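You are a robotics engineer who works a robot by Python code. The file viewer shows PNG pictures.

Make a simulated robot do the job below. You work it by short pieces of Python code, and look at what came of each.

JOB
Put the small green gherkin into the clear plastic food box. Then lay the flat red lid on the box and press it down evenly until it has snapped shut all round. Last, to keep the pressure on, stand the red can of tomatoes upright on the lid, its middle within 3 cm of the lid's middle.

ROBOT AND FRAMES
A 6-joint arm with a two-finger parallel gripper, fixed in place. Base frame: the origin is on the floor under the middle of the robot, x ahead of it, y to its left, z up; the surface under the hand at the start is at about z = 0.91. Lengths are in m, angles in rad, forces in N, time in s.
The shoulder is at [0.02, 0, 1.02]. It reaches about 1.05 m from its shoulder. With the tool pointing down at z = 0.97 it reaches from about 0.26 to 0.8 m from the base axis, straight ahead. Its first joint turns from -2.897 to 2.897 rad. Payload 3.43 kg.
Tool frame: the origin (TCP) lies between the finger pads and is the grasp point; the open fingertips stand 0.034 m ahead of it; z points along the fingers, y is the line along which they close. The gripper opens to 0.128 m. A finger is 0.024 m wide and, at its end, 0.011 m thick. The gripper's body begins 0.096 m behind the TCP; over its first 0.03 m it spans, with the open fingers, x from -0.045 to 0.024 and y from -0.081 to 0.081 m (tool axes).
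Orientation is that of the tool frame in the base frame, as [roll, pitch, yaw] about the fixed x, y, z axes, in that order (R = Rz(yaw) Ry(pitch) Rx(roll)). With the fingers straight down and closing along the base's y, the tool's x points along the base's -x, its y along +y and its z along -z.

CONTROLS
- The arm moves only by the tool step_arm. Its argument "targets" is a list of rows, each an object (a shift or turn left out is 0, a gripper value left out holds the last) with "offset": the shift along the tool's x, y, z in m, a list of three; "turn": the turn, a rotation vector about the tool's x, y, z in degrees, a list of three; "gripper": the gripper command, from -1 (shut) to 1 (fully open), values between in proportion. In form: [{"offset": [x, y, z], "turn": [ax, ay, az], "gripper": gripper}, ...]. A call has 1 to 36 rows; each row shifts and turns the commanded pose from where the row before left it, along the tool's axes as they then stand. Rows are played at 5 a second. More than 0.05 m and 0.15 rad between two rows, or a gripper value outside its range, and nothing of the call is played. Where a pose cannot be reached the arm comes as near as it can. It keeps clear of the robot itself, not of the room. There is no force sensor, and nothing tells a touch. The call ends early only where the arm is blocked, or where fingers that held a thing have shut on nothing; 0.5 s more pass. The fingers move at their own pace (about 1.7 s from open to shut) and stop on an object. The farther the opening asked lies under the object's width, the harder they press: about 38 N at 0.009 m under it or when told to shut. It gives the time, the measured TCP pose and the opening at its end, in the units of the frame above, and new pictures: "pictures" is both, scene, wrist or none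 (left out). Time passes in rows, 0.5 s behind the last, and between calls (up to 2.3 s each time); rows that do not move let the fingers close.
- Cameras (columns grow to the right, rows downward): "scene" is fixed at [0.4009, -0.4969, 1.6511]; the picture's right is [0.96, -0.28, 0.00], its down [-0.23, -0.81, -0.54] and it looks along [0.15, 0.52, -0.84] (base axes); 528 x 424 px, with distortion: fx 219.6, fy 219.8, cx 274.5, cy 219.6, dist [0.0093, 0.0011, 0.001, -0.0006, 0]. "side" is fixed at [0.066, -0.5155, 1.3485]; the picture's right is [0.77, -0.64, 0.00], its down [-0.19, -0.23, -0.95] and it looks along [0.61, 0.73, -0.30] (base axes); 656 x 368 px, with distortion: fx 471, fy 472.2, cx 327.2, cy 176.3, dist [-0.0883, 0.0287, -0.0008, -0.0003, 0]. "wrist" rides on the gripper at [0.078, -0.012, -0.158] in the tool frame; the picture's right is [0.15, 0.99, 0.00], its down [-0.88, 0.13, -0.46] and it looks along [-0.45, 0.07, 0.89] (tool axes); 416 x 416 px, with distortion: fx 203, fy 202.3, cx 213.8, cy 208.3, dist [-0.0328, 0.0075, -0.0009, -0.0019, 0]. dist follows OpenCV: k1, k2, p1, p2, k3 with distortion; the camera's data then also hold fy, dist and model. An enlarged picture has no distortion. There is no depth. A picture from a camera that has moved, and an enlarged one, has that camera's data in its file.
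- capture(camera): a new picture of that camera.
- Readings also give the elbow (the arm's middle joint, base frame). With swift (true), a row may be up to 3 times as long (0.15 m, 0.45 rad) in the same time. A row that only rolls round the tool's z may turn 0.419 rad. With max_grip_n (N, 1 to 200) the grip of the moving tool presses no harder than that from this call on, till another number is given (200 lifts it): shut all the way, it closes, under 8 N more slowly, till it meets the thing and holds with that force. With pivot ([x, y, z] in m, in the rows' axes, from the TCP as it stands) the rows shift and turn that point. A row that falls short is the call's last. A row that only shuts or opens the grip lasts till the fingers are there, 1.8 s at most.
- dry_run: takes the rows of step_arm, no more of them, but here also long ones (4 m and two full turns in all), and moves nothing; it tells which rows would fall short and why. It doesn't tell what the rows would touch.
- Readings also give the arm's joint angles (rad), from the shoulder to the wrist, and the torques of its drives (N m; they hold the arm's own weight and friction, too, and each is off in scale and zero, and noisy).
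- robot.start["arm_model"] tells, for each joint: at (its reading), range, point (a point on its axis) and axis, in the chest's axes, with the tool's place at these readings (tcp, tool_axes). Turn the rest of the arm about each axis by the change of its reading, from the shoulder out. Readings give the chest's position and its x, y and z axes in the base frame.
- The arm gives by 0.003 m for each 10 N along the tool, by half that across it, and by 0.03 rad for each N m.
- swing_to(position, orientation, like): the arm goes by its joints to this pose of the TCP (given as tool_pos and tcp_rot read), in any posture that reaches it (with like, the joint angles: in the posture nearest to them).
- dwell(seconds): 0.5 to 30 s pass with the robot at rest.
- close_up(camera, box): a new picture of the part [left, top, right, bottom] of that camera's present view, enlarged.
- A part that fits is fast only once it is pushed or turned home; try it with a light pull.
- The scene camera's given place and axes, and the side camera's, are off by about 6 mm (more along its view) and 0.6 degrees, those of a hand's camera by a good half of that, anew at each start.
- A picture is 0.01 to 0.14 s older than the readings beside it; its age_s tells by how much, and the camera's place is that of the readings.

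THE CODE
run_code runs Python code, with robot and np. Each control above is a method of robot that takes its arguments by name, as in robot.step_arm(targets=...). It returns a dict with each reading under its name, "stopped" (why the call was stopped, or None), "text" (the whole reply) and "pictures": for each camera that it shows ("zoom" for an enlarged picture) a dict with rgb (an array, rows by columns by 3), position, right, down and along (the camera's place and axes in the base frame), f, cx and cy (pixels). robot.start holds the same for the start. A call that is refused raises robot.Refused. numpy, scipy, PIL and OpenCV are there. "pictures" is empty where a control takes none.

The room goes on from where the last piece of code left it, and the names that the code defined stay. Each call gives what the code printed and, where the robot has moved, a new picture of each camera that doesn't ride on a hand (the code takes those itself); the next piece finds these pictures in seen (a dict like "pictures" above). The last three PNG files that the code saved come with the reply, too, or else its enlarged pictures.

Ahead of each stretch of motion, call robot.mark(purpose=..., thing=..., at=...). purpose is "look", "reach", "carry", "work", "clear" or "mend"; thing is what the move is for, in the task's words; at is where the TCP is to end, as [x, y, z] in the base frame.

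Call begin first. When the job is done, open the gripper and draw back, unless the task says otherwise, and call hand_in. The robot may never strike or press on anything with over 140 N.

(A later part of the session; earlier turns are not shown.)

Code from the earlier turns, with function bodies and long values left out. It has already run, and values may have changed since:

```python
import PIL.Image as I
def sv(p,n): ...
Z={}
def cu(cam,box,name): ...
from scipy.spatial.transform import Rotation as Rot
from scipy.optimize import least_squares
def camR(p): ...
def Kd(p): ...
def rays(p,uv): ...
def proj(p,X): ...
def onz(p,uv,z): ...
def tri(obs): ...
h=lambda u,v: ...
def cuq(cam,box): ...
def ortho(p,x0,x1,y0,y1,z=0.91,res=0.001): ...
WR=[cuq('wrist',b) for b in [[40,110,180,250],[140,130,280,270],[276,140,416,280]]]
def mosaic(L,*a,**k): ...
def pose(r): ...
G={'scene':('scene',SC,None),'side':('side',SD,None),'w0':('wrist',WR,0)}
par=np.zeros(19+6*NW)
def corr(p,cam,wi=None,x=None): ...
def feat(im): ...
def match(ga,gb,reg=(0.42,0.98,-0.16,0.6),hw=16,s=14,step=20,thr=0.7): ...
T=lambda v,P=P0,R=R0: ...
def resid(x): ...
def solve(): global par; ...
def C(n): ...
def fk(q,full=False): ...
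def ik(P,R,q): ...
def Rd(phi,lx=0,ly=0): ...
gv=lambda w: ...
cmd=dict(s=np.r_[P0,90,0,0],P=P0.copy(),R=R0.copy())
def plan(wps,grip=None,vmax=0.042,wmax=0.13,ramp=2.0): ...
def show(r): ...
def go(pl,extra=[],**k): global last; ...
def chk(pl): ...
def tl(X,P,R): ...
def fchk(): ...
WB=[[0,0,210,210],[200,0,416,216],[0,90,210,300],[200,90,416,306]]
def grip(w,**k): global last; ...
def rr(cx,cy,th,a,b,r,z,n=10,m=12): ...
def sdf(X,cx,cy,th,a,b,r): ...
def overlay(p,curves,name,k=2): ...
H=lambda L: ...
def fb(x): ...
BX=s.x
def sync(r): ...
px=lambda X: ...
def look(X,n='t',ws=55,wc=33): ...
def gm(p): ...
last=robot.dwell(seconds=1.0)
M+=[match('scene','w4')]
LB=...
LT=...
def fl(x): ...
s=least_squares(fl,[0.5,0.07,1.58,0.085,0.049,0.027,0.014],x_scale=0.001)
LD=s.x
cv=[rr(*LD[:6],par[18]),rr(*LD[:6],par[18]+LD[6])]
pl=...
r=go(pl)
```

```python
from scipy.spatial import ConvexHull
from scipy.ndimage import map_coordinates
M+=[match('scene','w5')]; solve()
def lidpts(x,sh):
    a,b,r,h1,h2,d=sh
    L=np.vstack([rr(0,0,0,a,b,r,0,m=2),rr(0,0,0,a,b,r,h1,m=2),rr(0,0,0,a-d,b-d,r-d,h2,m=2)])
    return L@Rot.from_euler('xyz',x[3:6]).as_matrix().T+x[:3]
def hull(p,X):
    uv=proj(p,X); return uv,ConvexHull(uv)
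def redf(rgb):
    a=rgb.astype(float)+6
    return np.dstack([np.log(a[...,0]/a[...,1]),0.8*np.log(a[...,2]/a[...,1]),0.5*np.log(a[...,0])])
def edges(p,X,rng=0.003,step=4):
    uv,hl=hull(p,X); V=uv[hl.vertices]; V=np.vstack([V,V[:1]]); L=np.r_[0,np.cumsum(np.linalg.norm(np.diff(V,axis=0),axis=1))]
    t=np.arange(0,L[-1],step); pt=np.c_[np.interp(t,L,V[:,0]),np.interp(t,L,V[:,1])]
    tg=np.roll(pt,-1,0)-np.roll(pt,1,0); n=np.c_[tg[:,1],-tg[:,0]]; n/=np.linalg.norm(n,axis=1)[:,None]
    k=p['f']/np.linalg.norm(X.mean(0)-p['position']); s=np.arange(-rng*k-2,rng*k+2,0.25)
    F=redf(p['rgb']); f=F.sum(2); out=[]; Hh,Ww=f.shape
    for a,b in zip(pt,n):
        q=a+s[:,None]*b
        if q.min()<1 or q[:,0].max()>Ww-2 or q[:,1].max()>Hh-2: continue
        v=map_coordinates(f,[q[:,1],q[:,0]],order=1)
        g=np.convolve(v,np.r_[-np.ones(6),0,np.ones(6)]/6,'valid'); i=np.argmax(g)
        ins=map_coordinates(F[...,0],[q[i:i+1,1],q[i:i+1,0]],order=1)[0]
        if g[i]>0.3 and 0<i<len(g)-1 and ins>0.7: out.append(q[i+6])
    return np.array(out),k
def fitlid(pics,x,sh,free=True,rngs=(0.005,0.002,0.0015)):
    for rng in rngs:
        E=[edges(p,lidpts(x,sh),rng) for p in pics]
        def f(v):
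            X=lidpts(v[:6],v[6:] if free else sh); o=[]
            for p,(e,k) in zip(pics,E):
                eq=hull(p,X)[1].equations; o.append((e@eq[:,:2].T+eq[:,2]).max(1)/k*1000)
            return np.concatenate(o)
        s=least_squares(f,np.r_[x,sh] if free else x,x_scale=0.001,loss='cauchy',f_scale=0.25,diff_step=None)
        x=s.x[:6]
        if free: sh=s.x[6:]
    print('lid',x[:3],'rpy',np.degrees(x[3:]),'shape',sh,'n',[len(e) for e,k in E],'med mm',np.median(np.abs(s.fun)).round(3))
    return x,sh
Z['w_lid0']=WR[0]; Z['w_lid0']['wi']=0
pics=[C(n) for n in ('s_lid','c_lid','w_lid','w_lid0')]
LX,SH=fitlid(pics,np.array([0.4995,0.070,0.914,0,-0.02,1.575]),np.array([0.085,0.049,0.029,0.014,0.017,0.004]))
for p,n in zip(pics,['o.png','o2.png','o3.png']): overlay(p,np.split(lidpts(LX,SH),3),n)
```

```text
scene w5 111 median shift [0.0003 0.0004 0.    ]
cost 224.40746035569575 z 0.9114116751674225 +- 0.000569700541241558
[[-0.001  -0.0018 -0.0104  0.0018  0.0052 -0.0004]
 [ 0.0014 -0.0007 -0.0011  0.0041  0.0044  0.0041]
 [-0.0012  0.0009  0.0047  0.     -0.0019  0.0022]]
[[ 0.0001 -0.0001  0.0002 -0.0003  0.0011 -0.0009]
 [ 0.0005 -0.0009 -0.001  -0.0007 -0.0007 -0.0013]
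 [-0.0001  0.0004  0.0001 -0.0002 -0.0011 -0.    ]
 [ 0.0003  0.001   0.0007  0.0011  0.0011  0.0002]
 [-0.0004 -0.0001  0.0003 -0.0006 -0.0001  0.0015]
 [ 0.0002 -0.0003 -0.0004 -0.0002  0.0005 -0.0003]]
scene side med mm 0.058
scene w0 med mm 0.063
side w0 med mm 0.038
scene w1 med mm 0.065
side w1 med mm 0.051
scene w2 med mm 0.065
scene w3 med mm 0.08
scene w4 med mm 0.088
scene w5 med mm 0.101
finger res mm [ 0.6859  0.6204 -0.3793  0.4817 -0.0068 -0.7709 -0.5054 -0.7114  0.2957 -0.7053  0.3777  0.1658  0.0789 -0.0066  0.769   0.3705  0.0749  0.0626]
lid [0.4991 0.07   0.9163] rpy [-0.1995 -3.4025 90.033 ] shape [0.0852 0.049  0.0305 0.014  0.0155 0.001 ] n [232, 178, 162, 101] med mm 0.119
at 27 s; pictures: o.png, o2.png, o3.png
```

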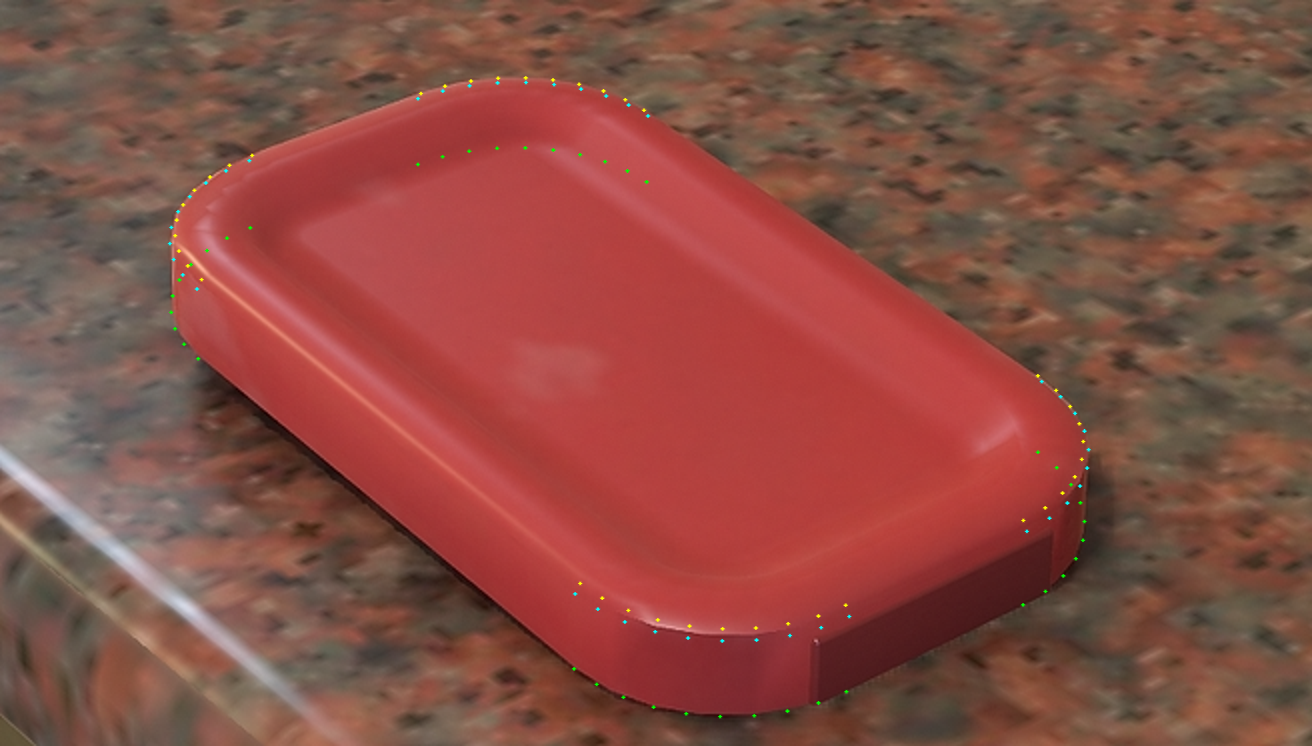

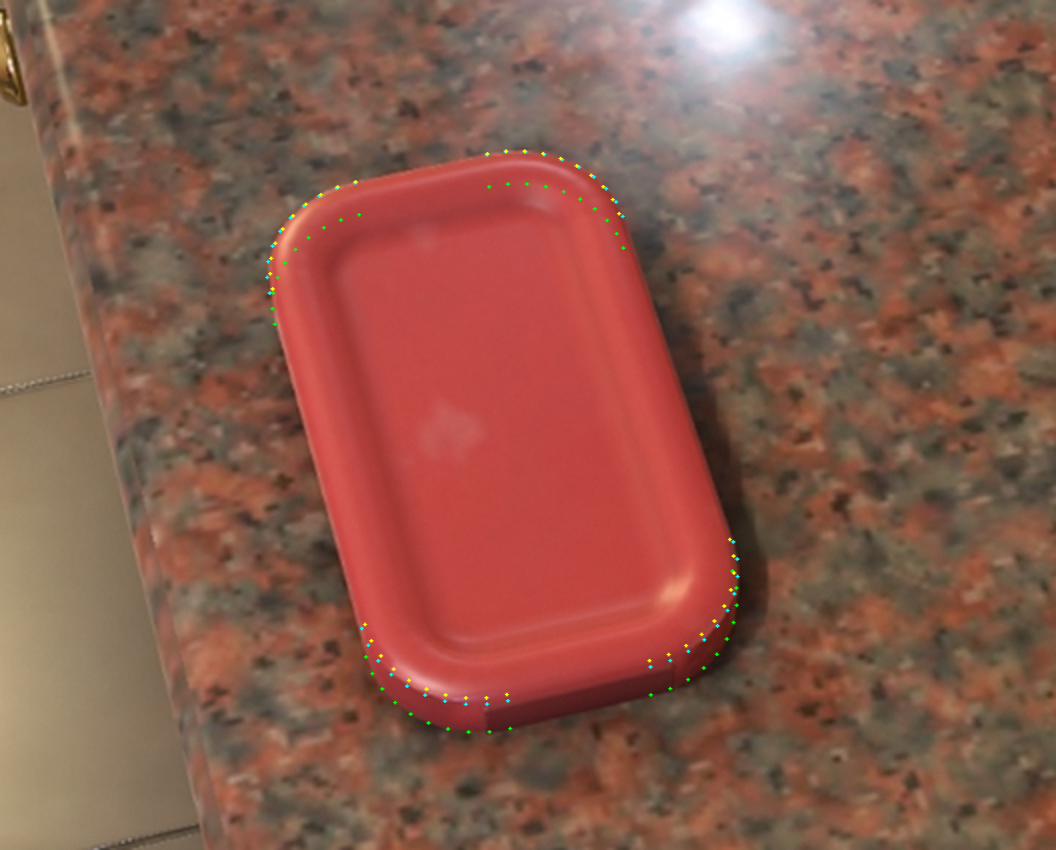

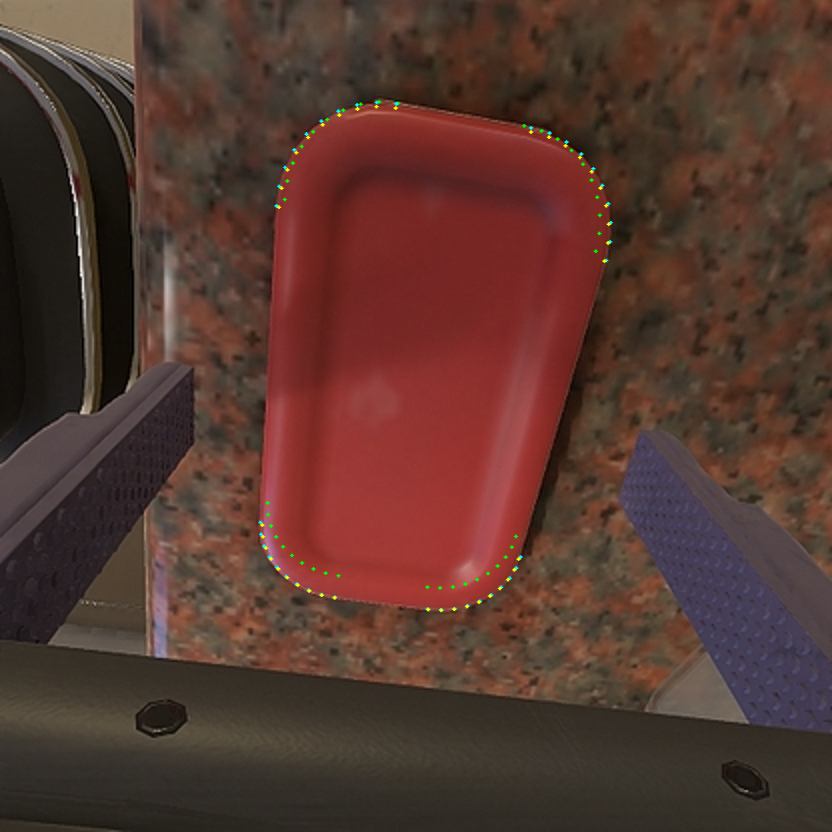

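```python
p=corr(WR[1],'wrist',0)
c=proj(p,[0.499,0.155,0.92])[0]; print(c)
x0,y0=max(0,int(c[0]-90)),max(0,int(c[1]-90))
a=np.array(I.fromarray(p['rgb']).resize((416*5,416*5),I.BICUBIC))[y0*5:(y0+180)*5,x0*5:(x0+180)*5]
b=overlay(p,np.split(lidpts(LX,SH),3)+[np.array([[0.475,0.156,par[18]],[0.523,0.156,par[18]]])],None,5)[y0*5:(y0+180)*5,x0*5:(x0+180)*5]
I.fromarray(np.hstack([a,b])).save('o.png')
cu('side',[290,285,360,322],'s_t'); cu('side',[245,250,315,295],'s_t2');
```

```text
[119.4265 148.639 ]
s_t 9.29 times; it has an f, cx and cy of its own 4374.8 348.2 -1001.3 (373, 656, 3)
s_t2 8.15 times; it has an f, cx and cy of its own 3838.1 715.5 -600.5 (373, 656, 3)
at 27 s; pictures: o.png, s_t.png, s_t2.png
```

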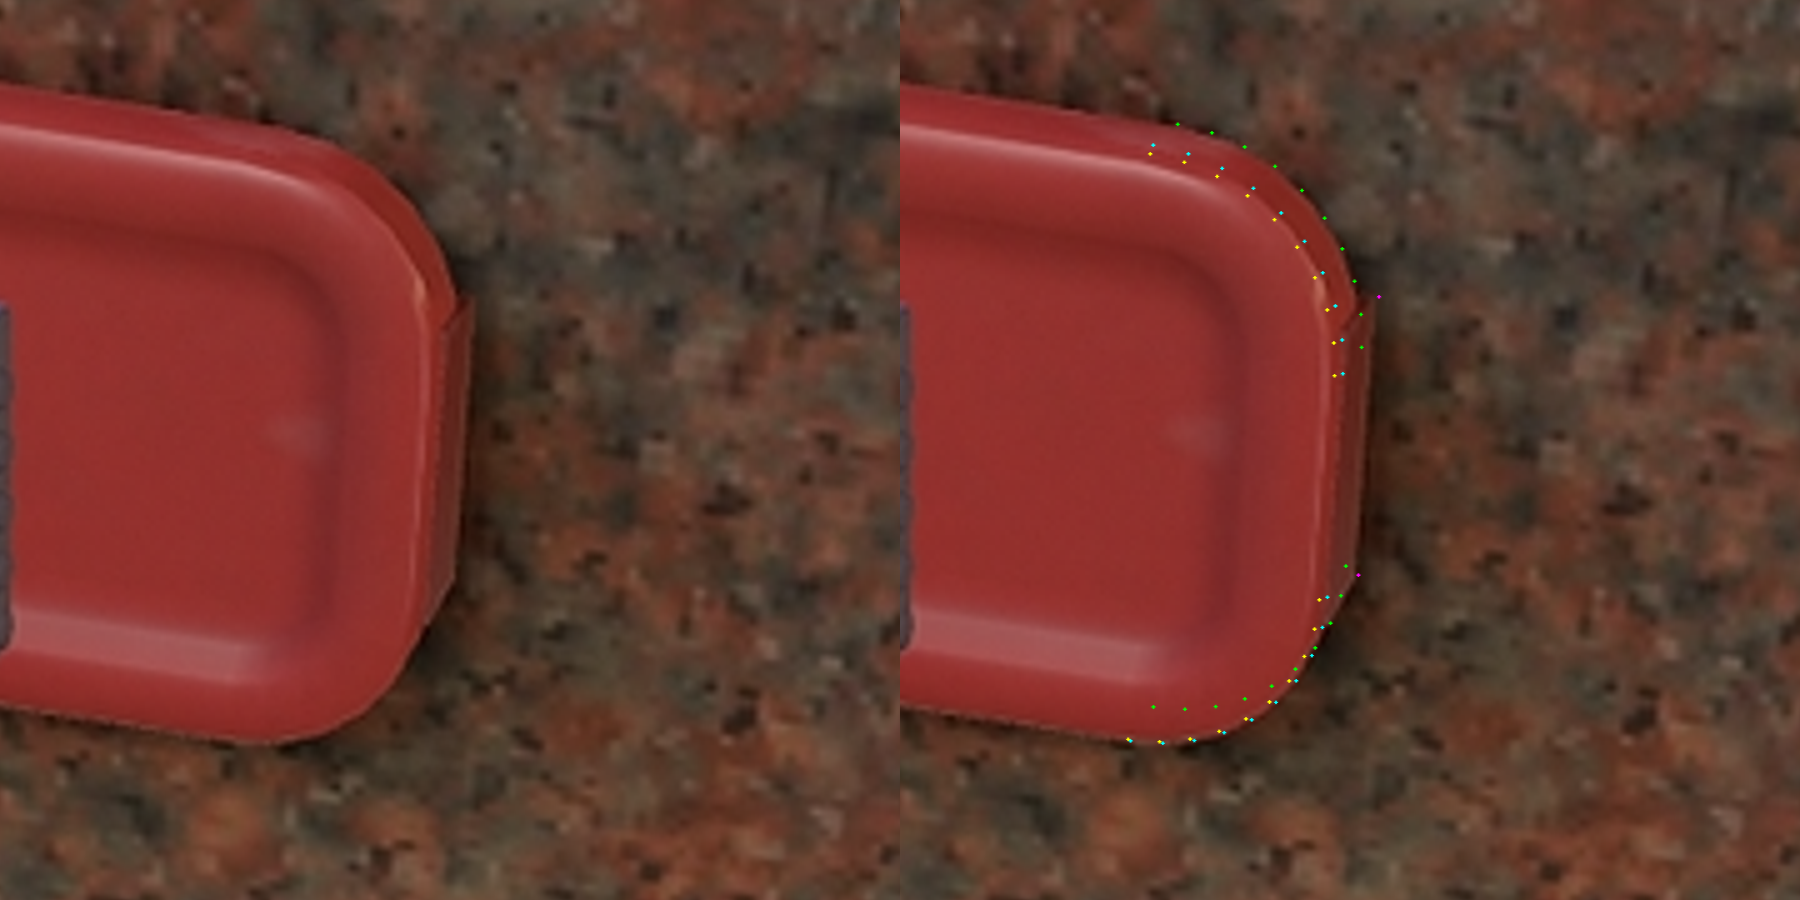

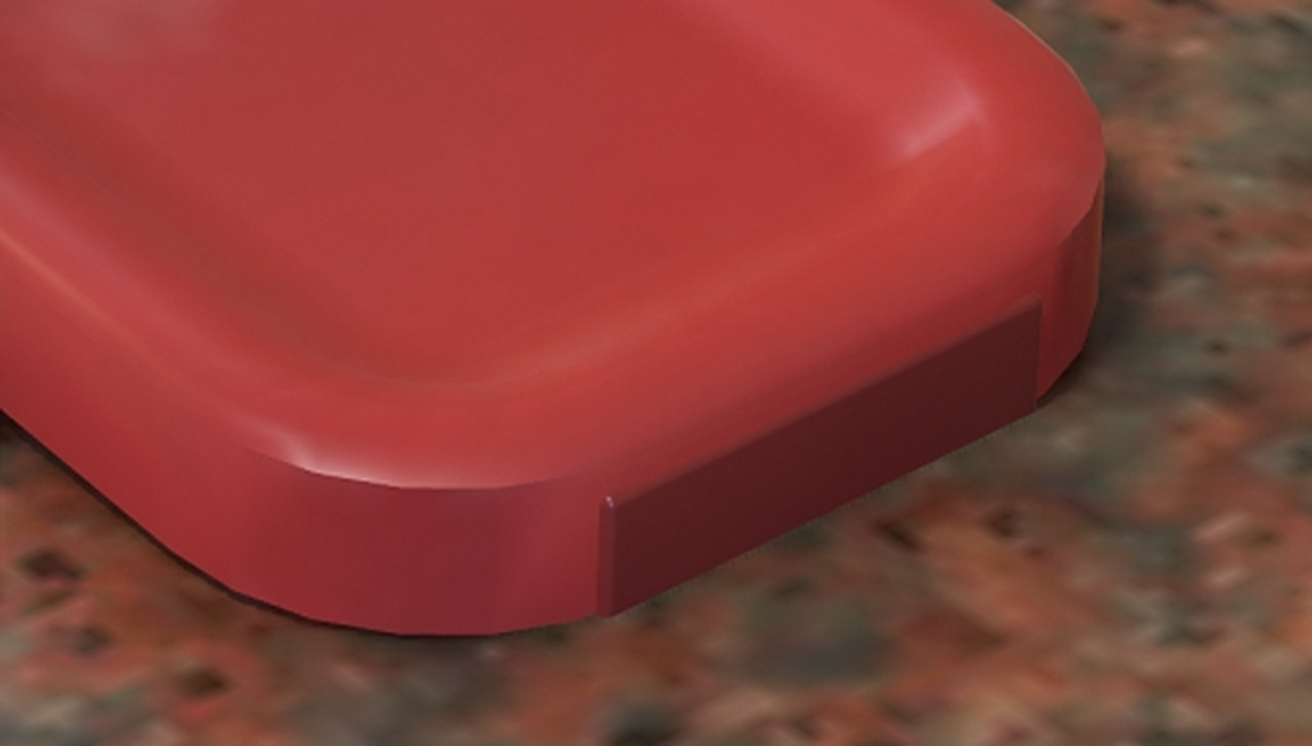

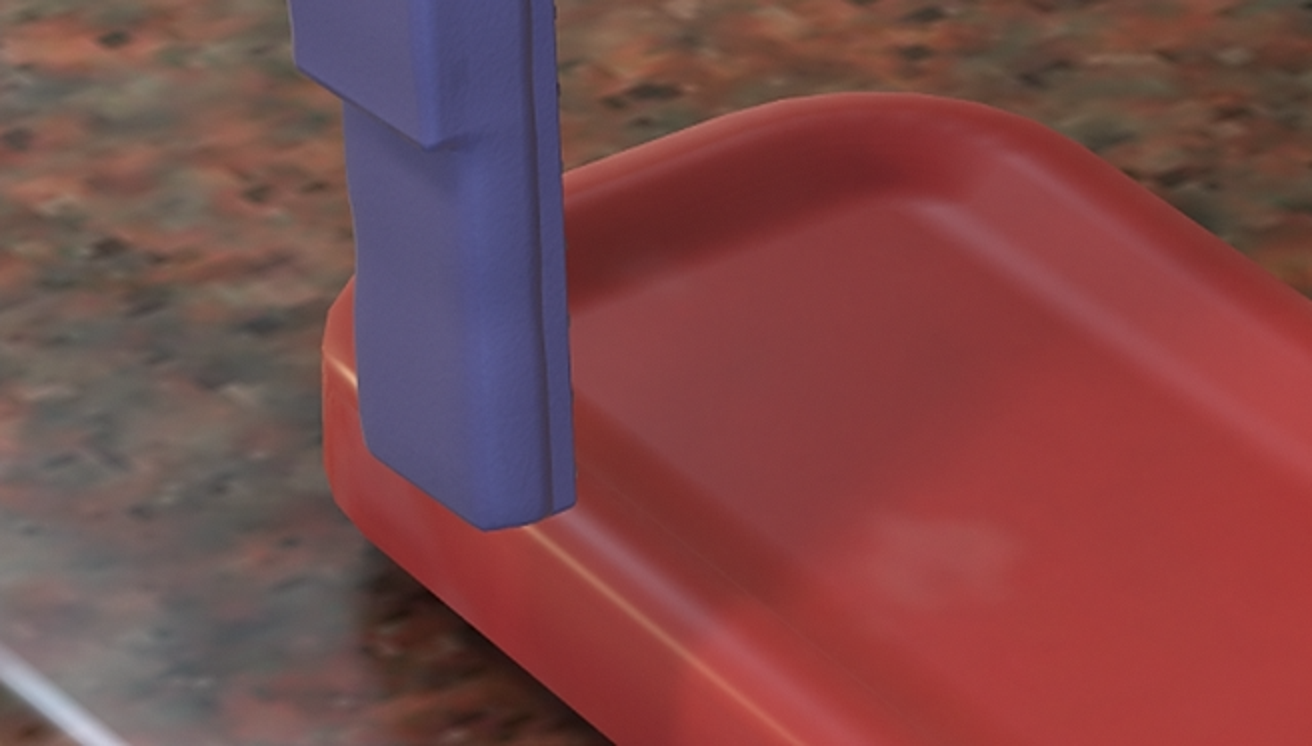

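```python
cu('scene',[284,184,350,237],'c_box2')
pl=plan([[0.4991,0.0695,0.949,0,0,3.4]],vmax=0.022,grip=0.118)
r=go(pl)
P,R=pose(r)
assert abs(P[2]-0.949)<0.004 and abs(P[0]-0.4991)<0.003
grip(0,max_grip_n=20)
P6,R6=pose(last)
cu('wrist',[85,65,345,325],'w_l')['wi']=None
look([0.499,0.07,0.925],'l',ws=60)
LX1,_=fitlid([C('s_l'),C('c_l')],LX,SH,False)
print('in tool',tl(LX1[:3],P6,R6))
```

```text
c_box2 8.00 times; it has an f, cx and cy of its own 1756.2 -75.8 285.2 (425, 528, 3)
t 28.0 stopped None P [0.4981 0.069  0.9474] err mm [-1.  -0.5 -1.6] rot err deg [-0.0768 -0.2055 -0.0004] w 0.1176
  q [-0.115, 0.23, 0.0, 1.955, 0.07, 0.948, 1.646] tau [-0.34, -17.22, -0.06, -8.67, 0.1, -0.13, 0.23]
t 29.8 stopped None P [0.4985 0.0689 0.9476] err mm [-0.6 -0.6 -1.4] rot err deg [-0.0768 -0.0911  0.0063] w 0.0971
  q [-0.115, 0.232, 0.0, 1.951, 0.07, 0.951, 1.646] tau [0.09, -16.76, -0.09, -9.19, 0.19, -0.15, 0.12]
w_l 1.55 times; it has an f, cx and cy of its own 315.4 204.9 229.0 (416, 416, 3)
s_l 5.41 times; it has an f, cx and cy of its own 2547.5 463.0 -394.1 (373, 656, 3)
c_l 8.01 times; it has an f, cx and cy of its own 1758.3 386.9 366.0 (425, 528, 3)
lid [0.499  0.07   0.9163] rpy [-0.2851 -3.4251 90.0466] shape [0.0852 0.049  0.0305 0.014  0.0155 0.001 ] n [169, 125] med mm 0.093
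in tool [-0.0007  0.0004  0.0314]
at 30 s; pictures: scene, side, w_l.png, s_l.png, c_l.png
```

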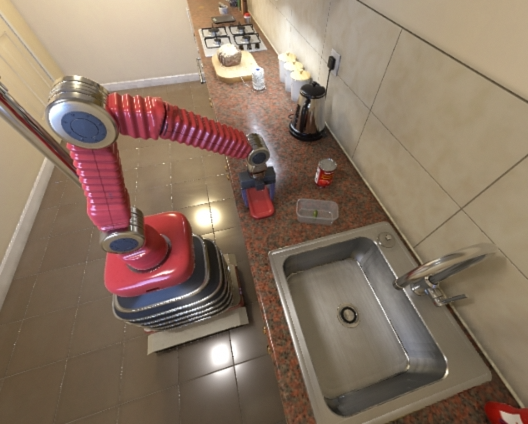

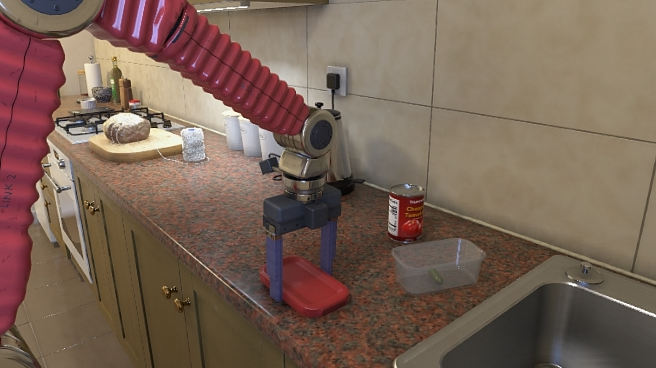

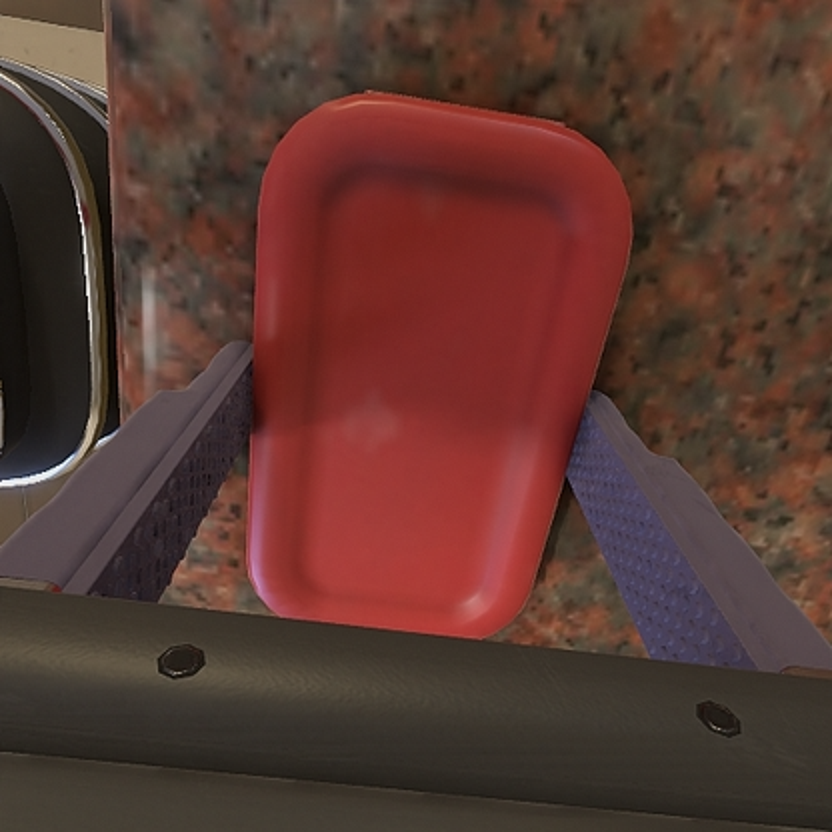

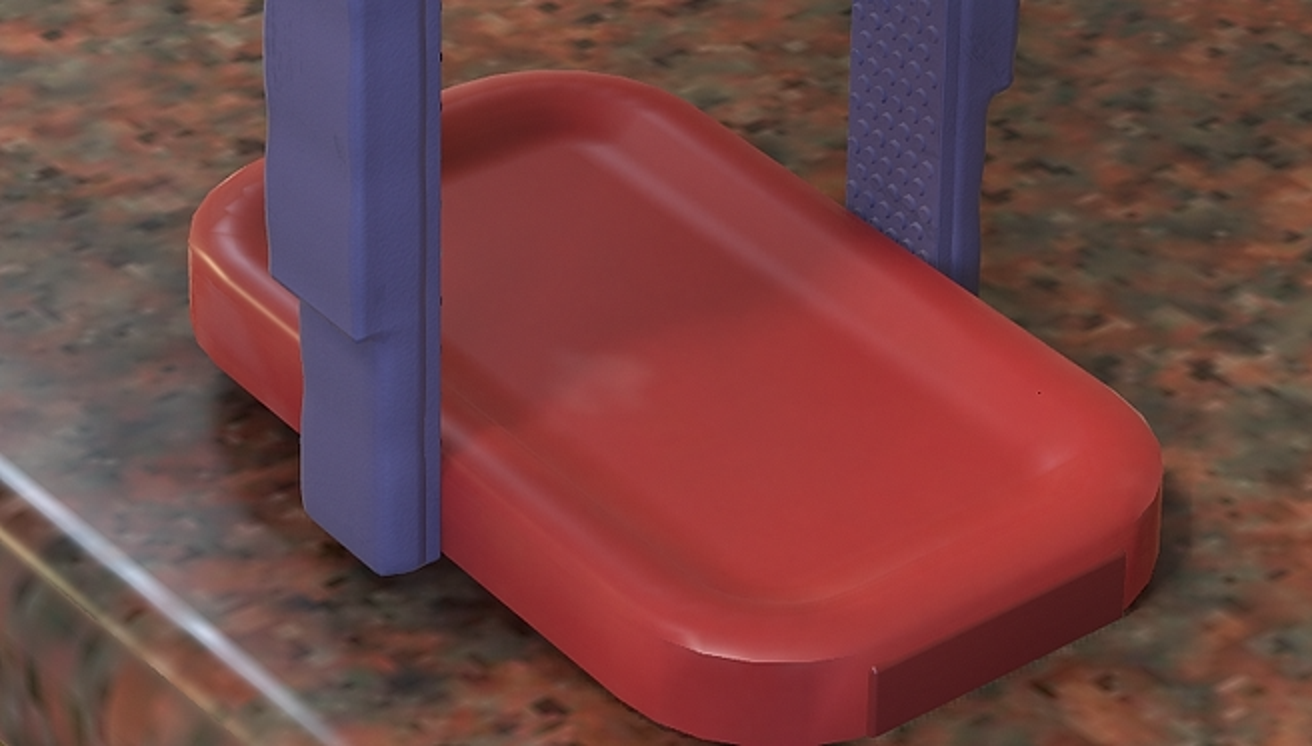

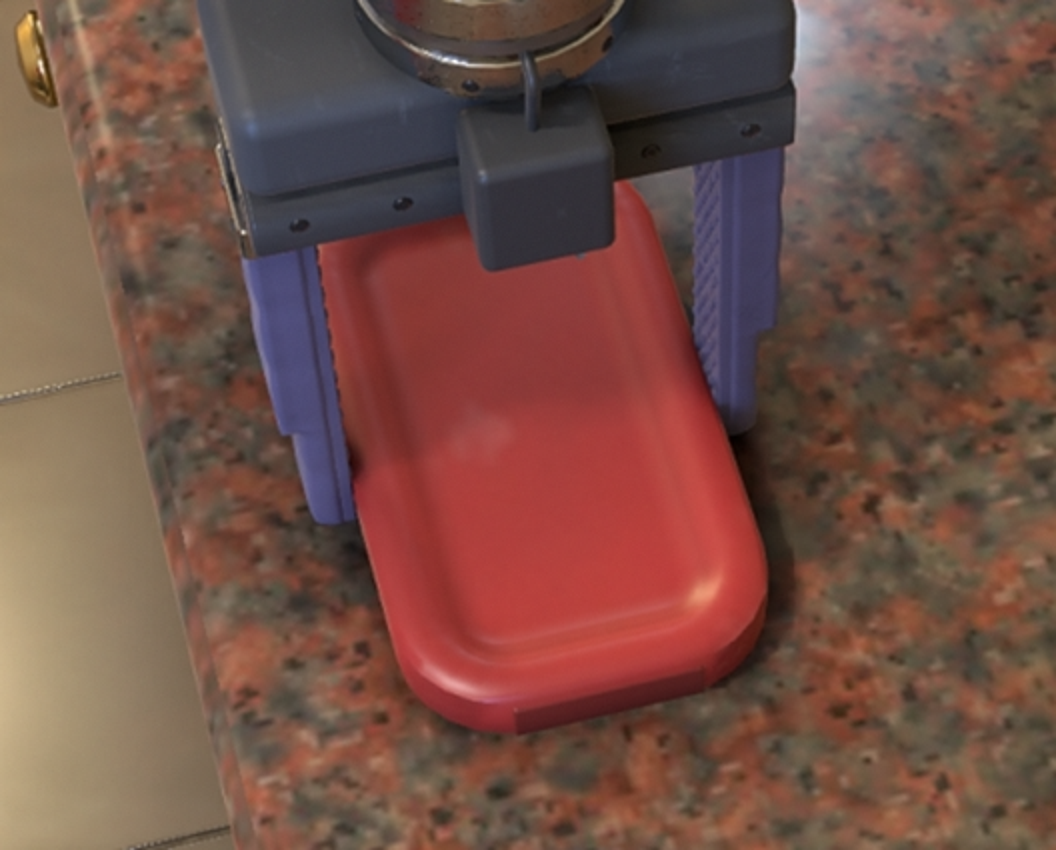

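```python
def boxrings(x,sh):
    a,b,r,zt,dz,ins,zb=sh
    return [rr(x[0],x[1],x[2],a,b,r,zt,m=2),rr(x[0],x[1],x[2],a,b,r,zt-dz,m=2),rr(x[0],x[1],x[2],a-ins,b-ins,r-ins,par[18]+zb,m=2)]
def bedges(p,x,sh,rng):
    rg=boxrings(x,sh); X=np.vstack(rg); uv,hl=hull(p,X); V=uv[hl.vertices]; V=np.vstack([V,V[:1]]); L=np.r_[0,np.cumsum(np.linalg.norm(np.diff(V,axis=0),axis=1))]
    low=(hl.vertices>=2*len(rg[0])).astype(float); low=np.r_[low,low[0]]
    t=np.arange(0,L[-1],3); pt=np.c_[np.interp(t,L,V[:,0]),np.interp(t,L,V[:,1])]; lw=np.interp(t,L,low)
    tg=np.roll(pt,-1,0)-np.roll(pt,1,0); n=np.c_[tg[:,1],-tg[:,0]]; n/=np.linalg.norm(n,axis=1)[:,None]
    k=p['f']/np.linalg.norm(X.mean(0)-p['position']); s=np.arange(-rng*k-2,rng*k+2,0.25)
    f=np.log(p['rgb'][...,2].astype(float)+10); out=[]; Hh,Ww=f.shape
    for a,b,l in zip(pt,n,lw):
        if 0<l<1: continue
        q=a+s[:,None]*b
        if q.min()<1 or q[:,0].max()>Ww-2 or q[:,1].max()>Hh-2: continue
        v=map_coordinates(f,[q[:,1],q[:,0]],order=1)
        g=np.convolve(v,np.r_[-np.ones(6),0,np.ones(6)]/6,'valid'); i=np.argmax(g)
        if g[i]>0.15 and 0<i<len(g)-1: out.append(q[i+6])
    return np.array(out),k
def fitbox(pics,x,sh,free):
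    for rng in (0.002,0.0012):
        E=[bedges(p,x,sh,rng) for p in pics]
        def f(v):
            X=np.vstack(boxrings(v[:3],v[3:] if free else sh)); o=[]
            for p,(e,k) in zip(pics,E):
                eq=hull(p,X)[1].equations; o.append((e@eq[:,:2].T+eq[:,2]).max(1)/k*1000)
            if free: o.append([(v[7]-0.004)*1000])
            return np.concatenate(o)
        s=least_squares(f,np.r_[x,sh] if free else x,x_scale=0.001,loss='cauchy',f_scale=0.25); x=s.x[:3]
        if free: sh=s.x[3:]
    print('box',x[:2],np.degrees(x[2]),sh,[len(e) for e,k in E],np.median(np.abs(s.fun)).round(3)); return x,sh
B0,BS=fitbox([C(n) for n in ('s_box','c_box','w_box')],BX[:3],np.r_[BX[3:8],0.007,0.001],True)
fitbox([C(n) for n in ('s_box','c_box')],B0,BS,False)
fitbox([C('w_box4')],B0,BS,False)
cu('scene',[284,184,350,237],'c_box2');cu('side',[382,228,502,300],'s_box2')
B1,_=fitbox([C(n) for n in ('s_box2','c_box2')],B0,BS,False)
overlay(C('c_box2'),boxrings(B1,BS),'o.png'); overlay(C('s_box2'),boxrings(B1,BS),'o2.png'); overlay(C('w_box4'),boxrings(B0,BS),'o3.png',3);
```

```text
box [ 0.6998 -0.0652] -21.894757175906165 [0.0808 0.0449 0.0265 0.9714 0.004  0.01   0.0011] [324, 271, 166] 0.123
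box [ 0.6997 -0.0652] -21.89539675234013 [0.0808 0.0449 0.0265 0.9714 0.004  0.01   0.0011] [329, 271] 0.091
box [ 0.6999 -0.0657] -22.334814373763642 [0.0808 0.0449 0.0265 0.9714 0.004  0.01   0.0011] [223] 0.105
c_box2 8.00 times; it has an f, cx and cy of its own 1756.2 -75.8 285.2 (425, 528, 3)
s_box2 5.04 times; it has an f, cx and cy of its own 2373.3 -259.1 -260.6 (373, 656, 3)
box [ 0.6998 -0.066 ] -22.40285597137823 [0.0808 0.0449 0.0265 0.9714 0.004  0.01   0.0011] [333, 271] 0.093
at 30 s; pictures: o.png, o2.png, o3.png
```

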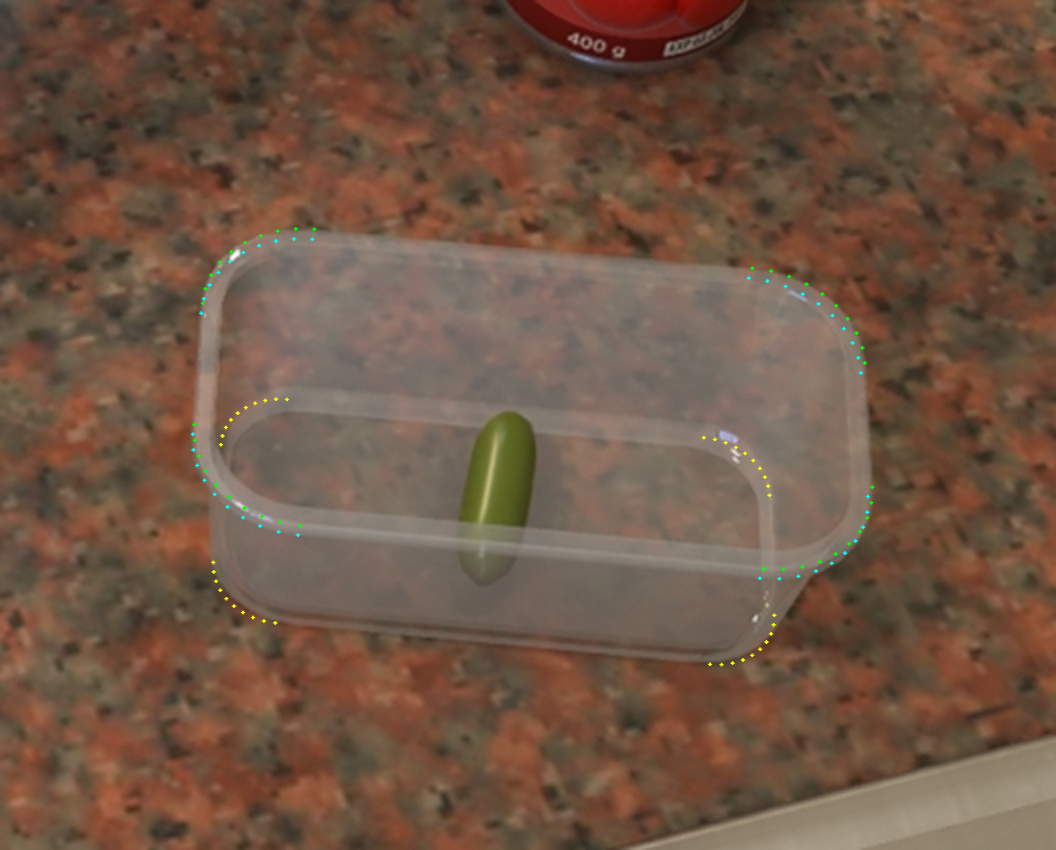

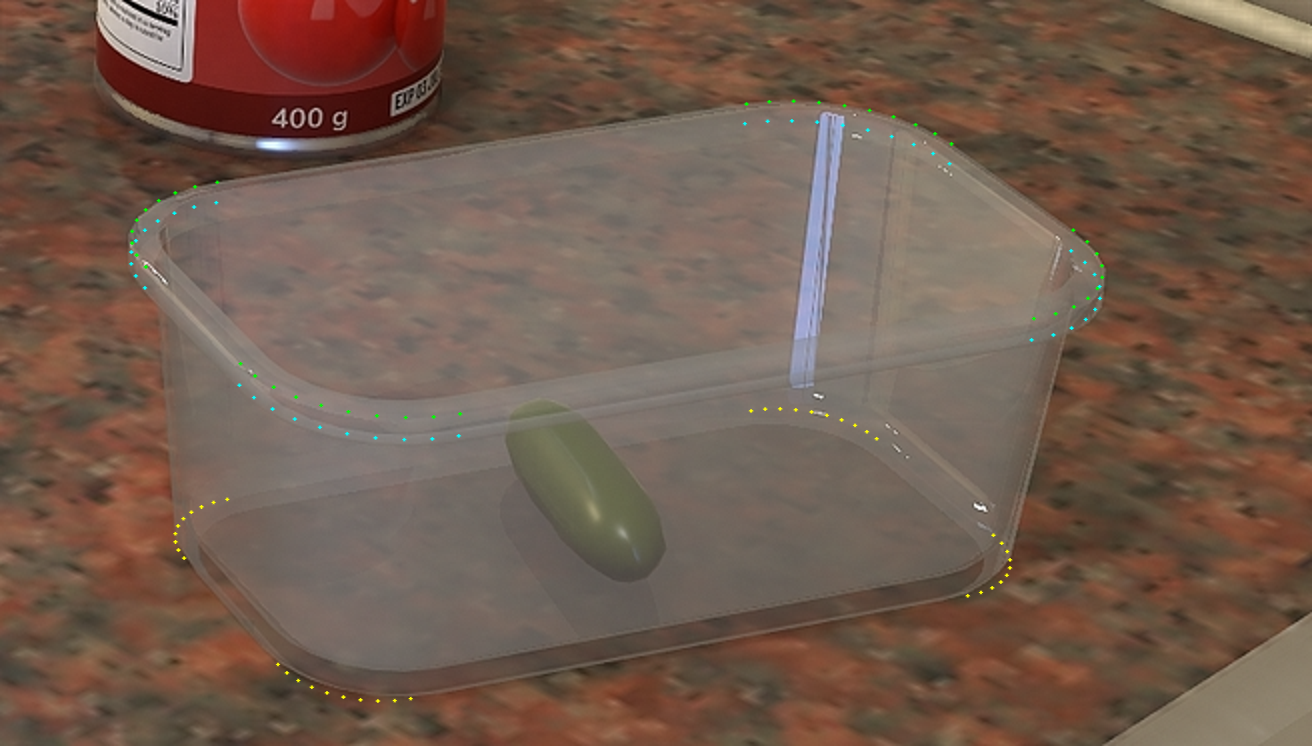

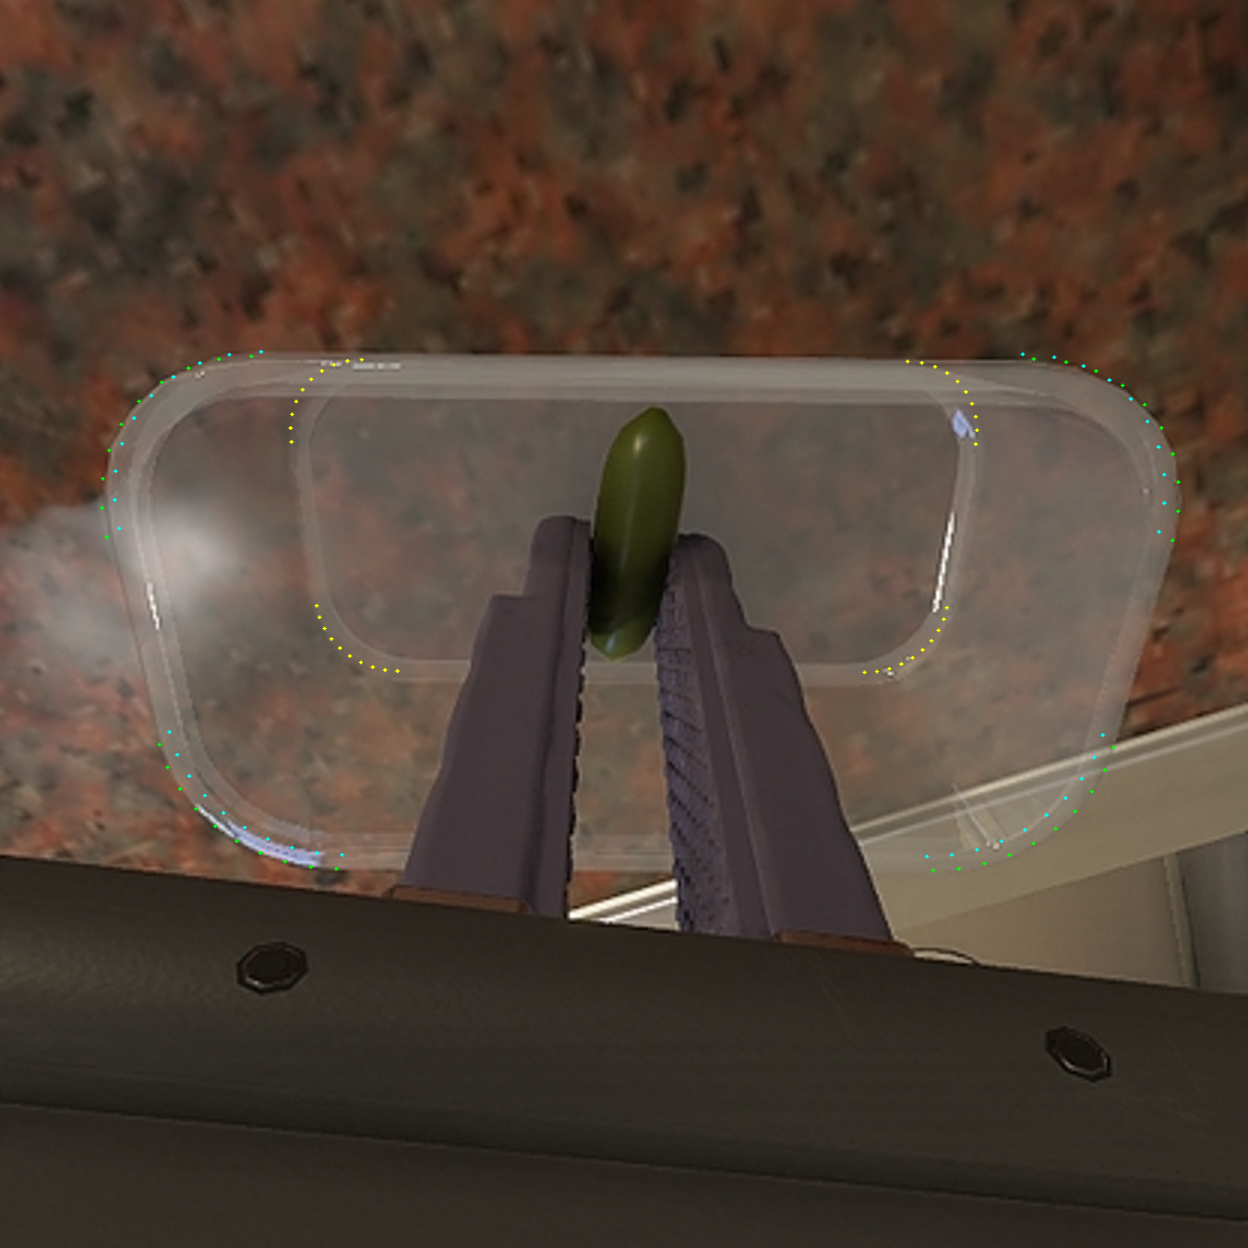

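```python
pl=plan([[0.508,0.064,1.005,4,0,2],[0.565,0.025,1.058,27,0,0],[0.665,-0.043,1.06,61,0,0],[0.6995,-0.0668,1.026,67.6,0,0]],vmax=0.034,wmax=0.12)
print(len(pl[0]),robot.dry_run(targets=pl[0])['text'])
robot.mark(purpose='carry',thing='flat red lid',at=[0.6995,-0.066,0.995])
r=go(pl)
def lidnow(x0=None,wrist=True):
    P,R=pose(last)
    look([0.70,-0.066,0.96],'l',ws=66)
    if x0 is None: x0=np.r_[P+R@[-0.0007,0.0004,0.0314],0,0,np.radians(cmd['s'][3]+90)]
    x,_=fitlid([C('s_l'),C('c_l')],x0,SH,False,rngs=(0.004,0.002,0.0012))
    print('in tool',tl(x[:3],P,R),'vs box mm',(x[:2]-B1[:2])*1000,'bottom above rim mm',(x[2]-BS[3])*1000,'dyaw',np.degrees(x[5]-B1[2])-180)
    if wrist: cu('wrist',[85,65,345,325],'w_l2')
    overlay(C('s_l'),np.split(lidpts(x,SH),3)[::2]+boxrings(B1,BS)[2:],'o.png'); overlay(C('c_l'),np.split(lidpts(x,SH),3)[::2]+boxrings(B1,BS)[2:],'o2.png')
    return x
L2=lidnow()
```

```text
14 every row is in reach
t 33.0 stopped None P [ 0.7007 -0.068   1.0273] err mm [ 1.2 -1.2  1.3] rot err deg [ 0.1776 -0.2593 -0.0935] w 0.097
  q [0.099, 0.674, 0.0, 1.063, 0.003, 1.4, 0.291] tau [-0.56, -28.42, -0.1, -10.08, 0.04, -0.15, 0.24]
s_l 4.85 times; it has an f, cx and cy of its own 2284.7 -218.4 -213.7 (373, 656, 3)
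c_l 8.01 times; it has an f, cx and cy of its own 1758.3 -73.9 287.9 (425, 528, 3)
lid [ 0.7024 -0.0679  0.9951] rpy [ -0.1204   0.0489 157.6042] shape [0.0852 0.049  0.0305 0.014  0.0155 0.001 ] n [100, 117] med mm 0.088
in tool [-0.0014  0.0006  0.0322] vs box mm [ 2.5625 -1.9234] bottom above rim mm 23.759769438245428 dyaw 0.0070595344524804204
w_l2 1.55 times; it has an f, cx and cy of its own 315.4 204.9 229.0 (416, 416, 3)
at 33 s; pictures: scene, side, w_l2.png, o.png, o2.png
```

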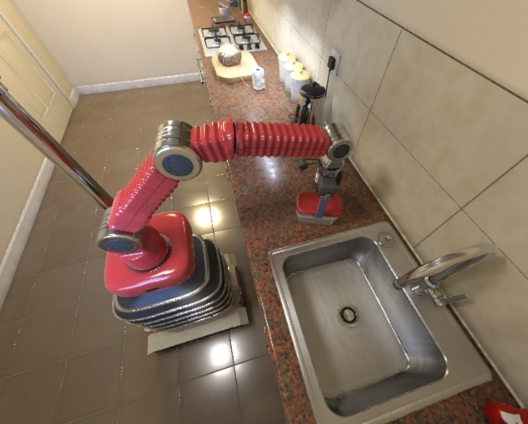

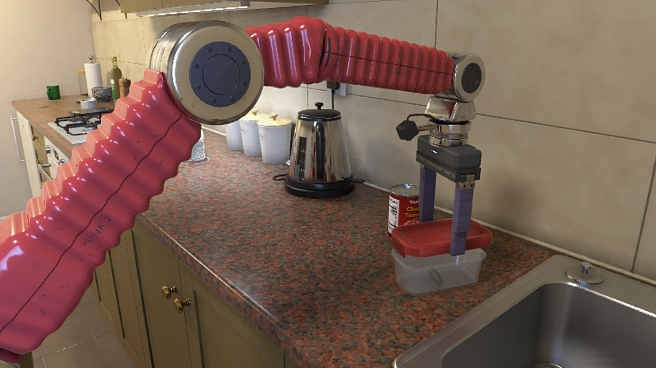

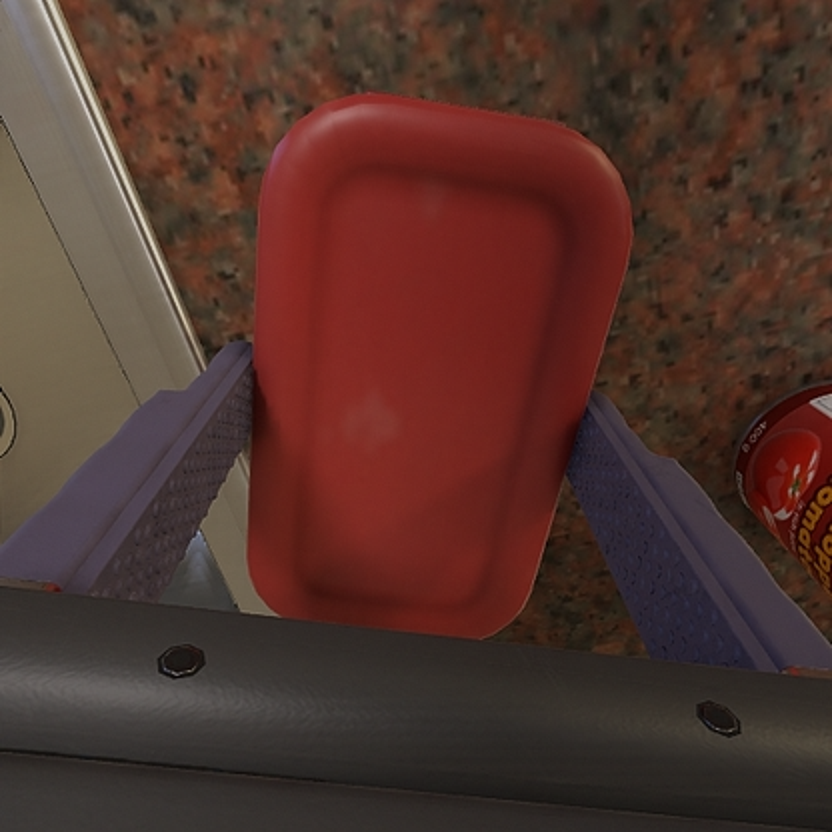

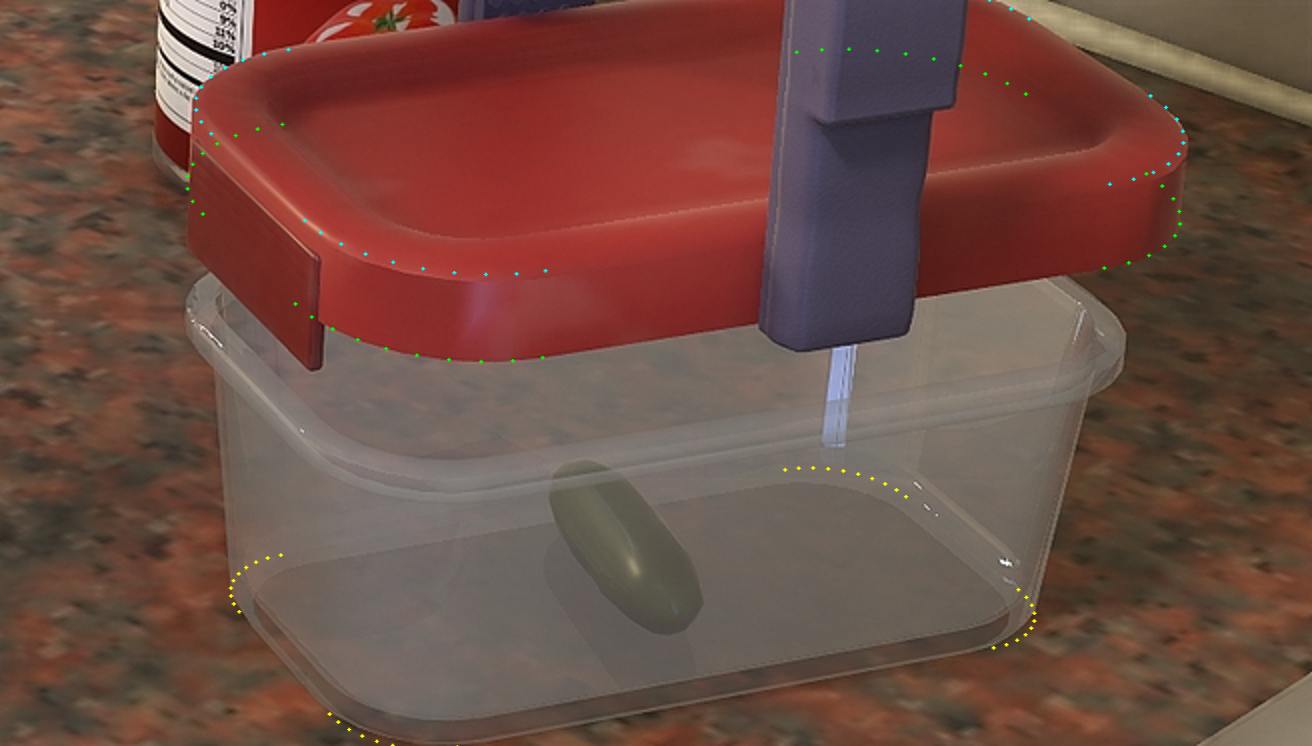

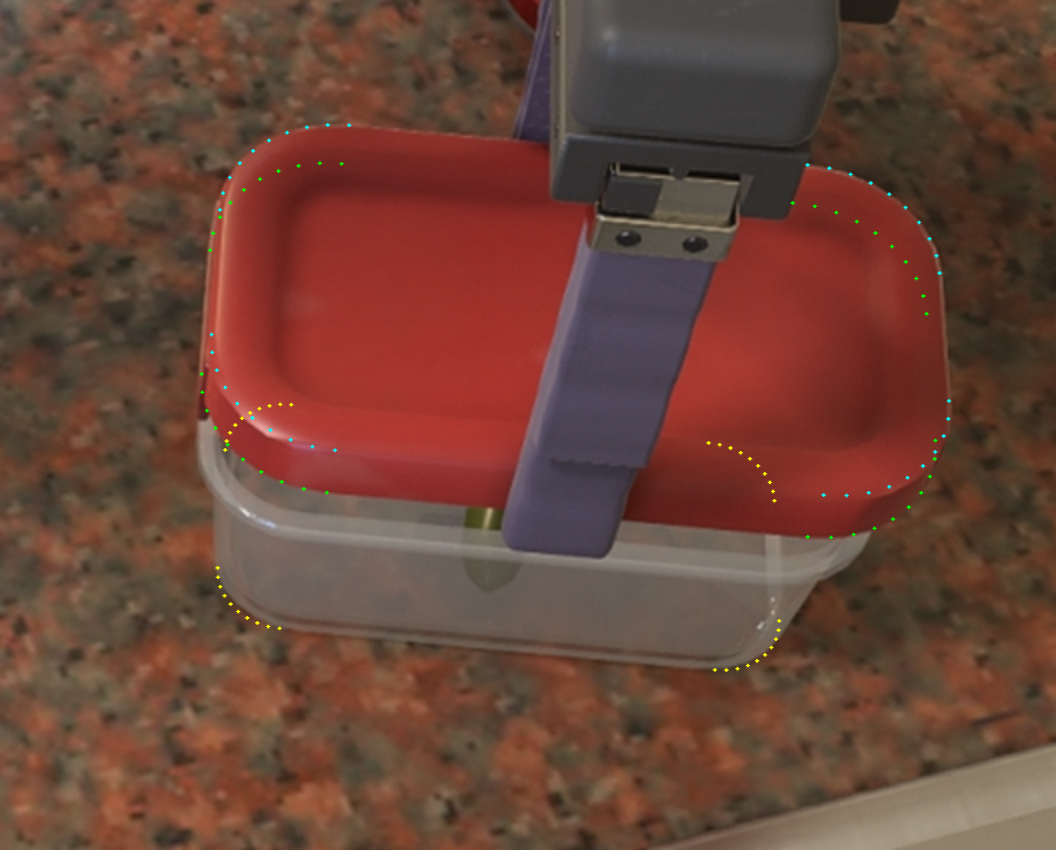

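```python
s=cmd['s'].copy(); s[:3]+=[-0.0022,0.0016,-0.0125]
r=go(plan([s],vmax=0.008))
L2=lidnow(wrist=False)
```

```text
t 34.1 stopped None P [ 0.6981 -0.066   1.0145] err mm [ 0.8 -0.8  1. ] rot err deg [ 0.1776 -0.2593 -0.0935] w 0.097
  q [0.098, 0.668, 0.0, 1.107, 0.003, 1.361, 0.295] tau [-0.1, -27.95, -0.16, -10.12, 0.1, -0.14, 0.21]
s_l 4.85 times; it has an f, cx and cy of its own 2284.7 -218.4 -213.7 (373, 656, 3)
c_l 8.01 times; it has an f, cx and cy of its own 1758.3 -73.9 287.9 (425, 528, 3)
lid [ 0.6996 -0.0654  0.9815] rpy [ -0.1019   0.1026 157.5284] shape [0.0852 0.049  0.0305 0.014  0.0155 0.001 ] n [111, 123] med mm 0.082
in tool [-0.0011  0.001   0.033 ] vs box mm [-0.2425  0.5332] bottom above rim mm 10.116364683687372 dyaw -0.06877363727787156
at 34 s; pictures: scene, side, c_l.png, o.png, o2.png
```

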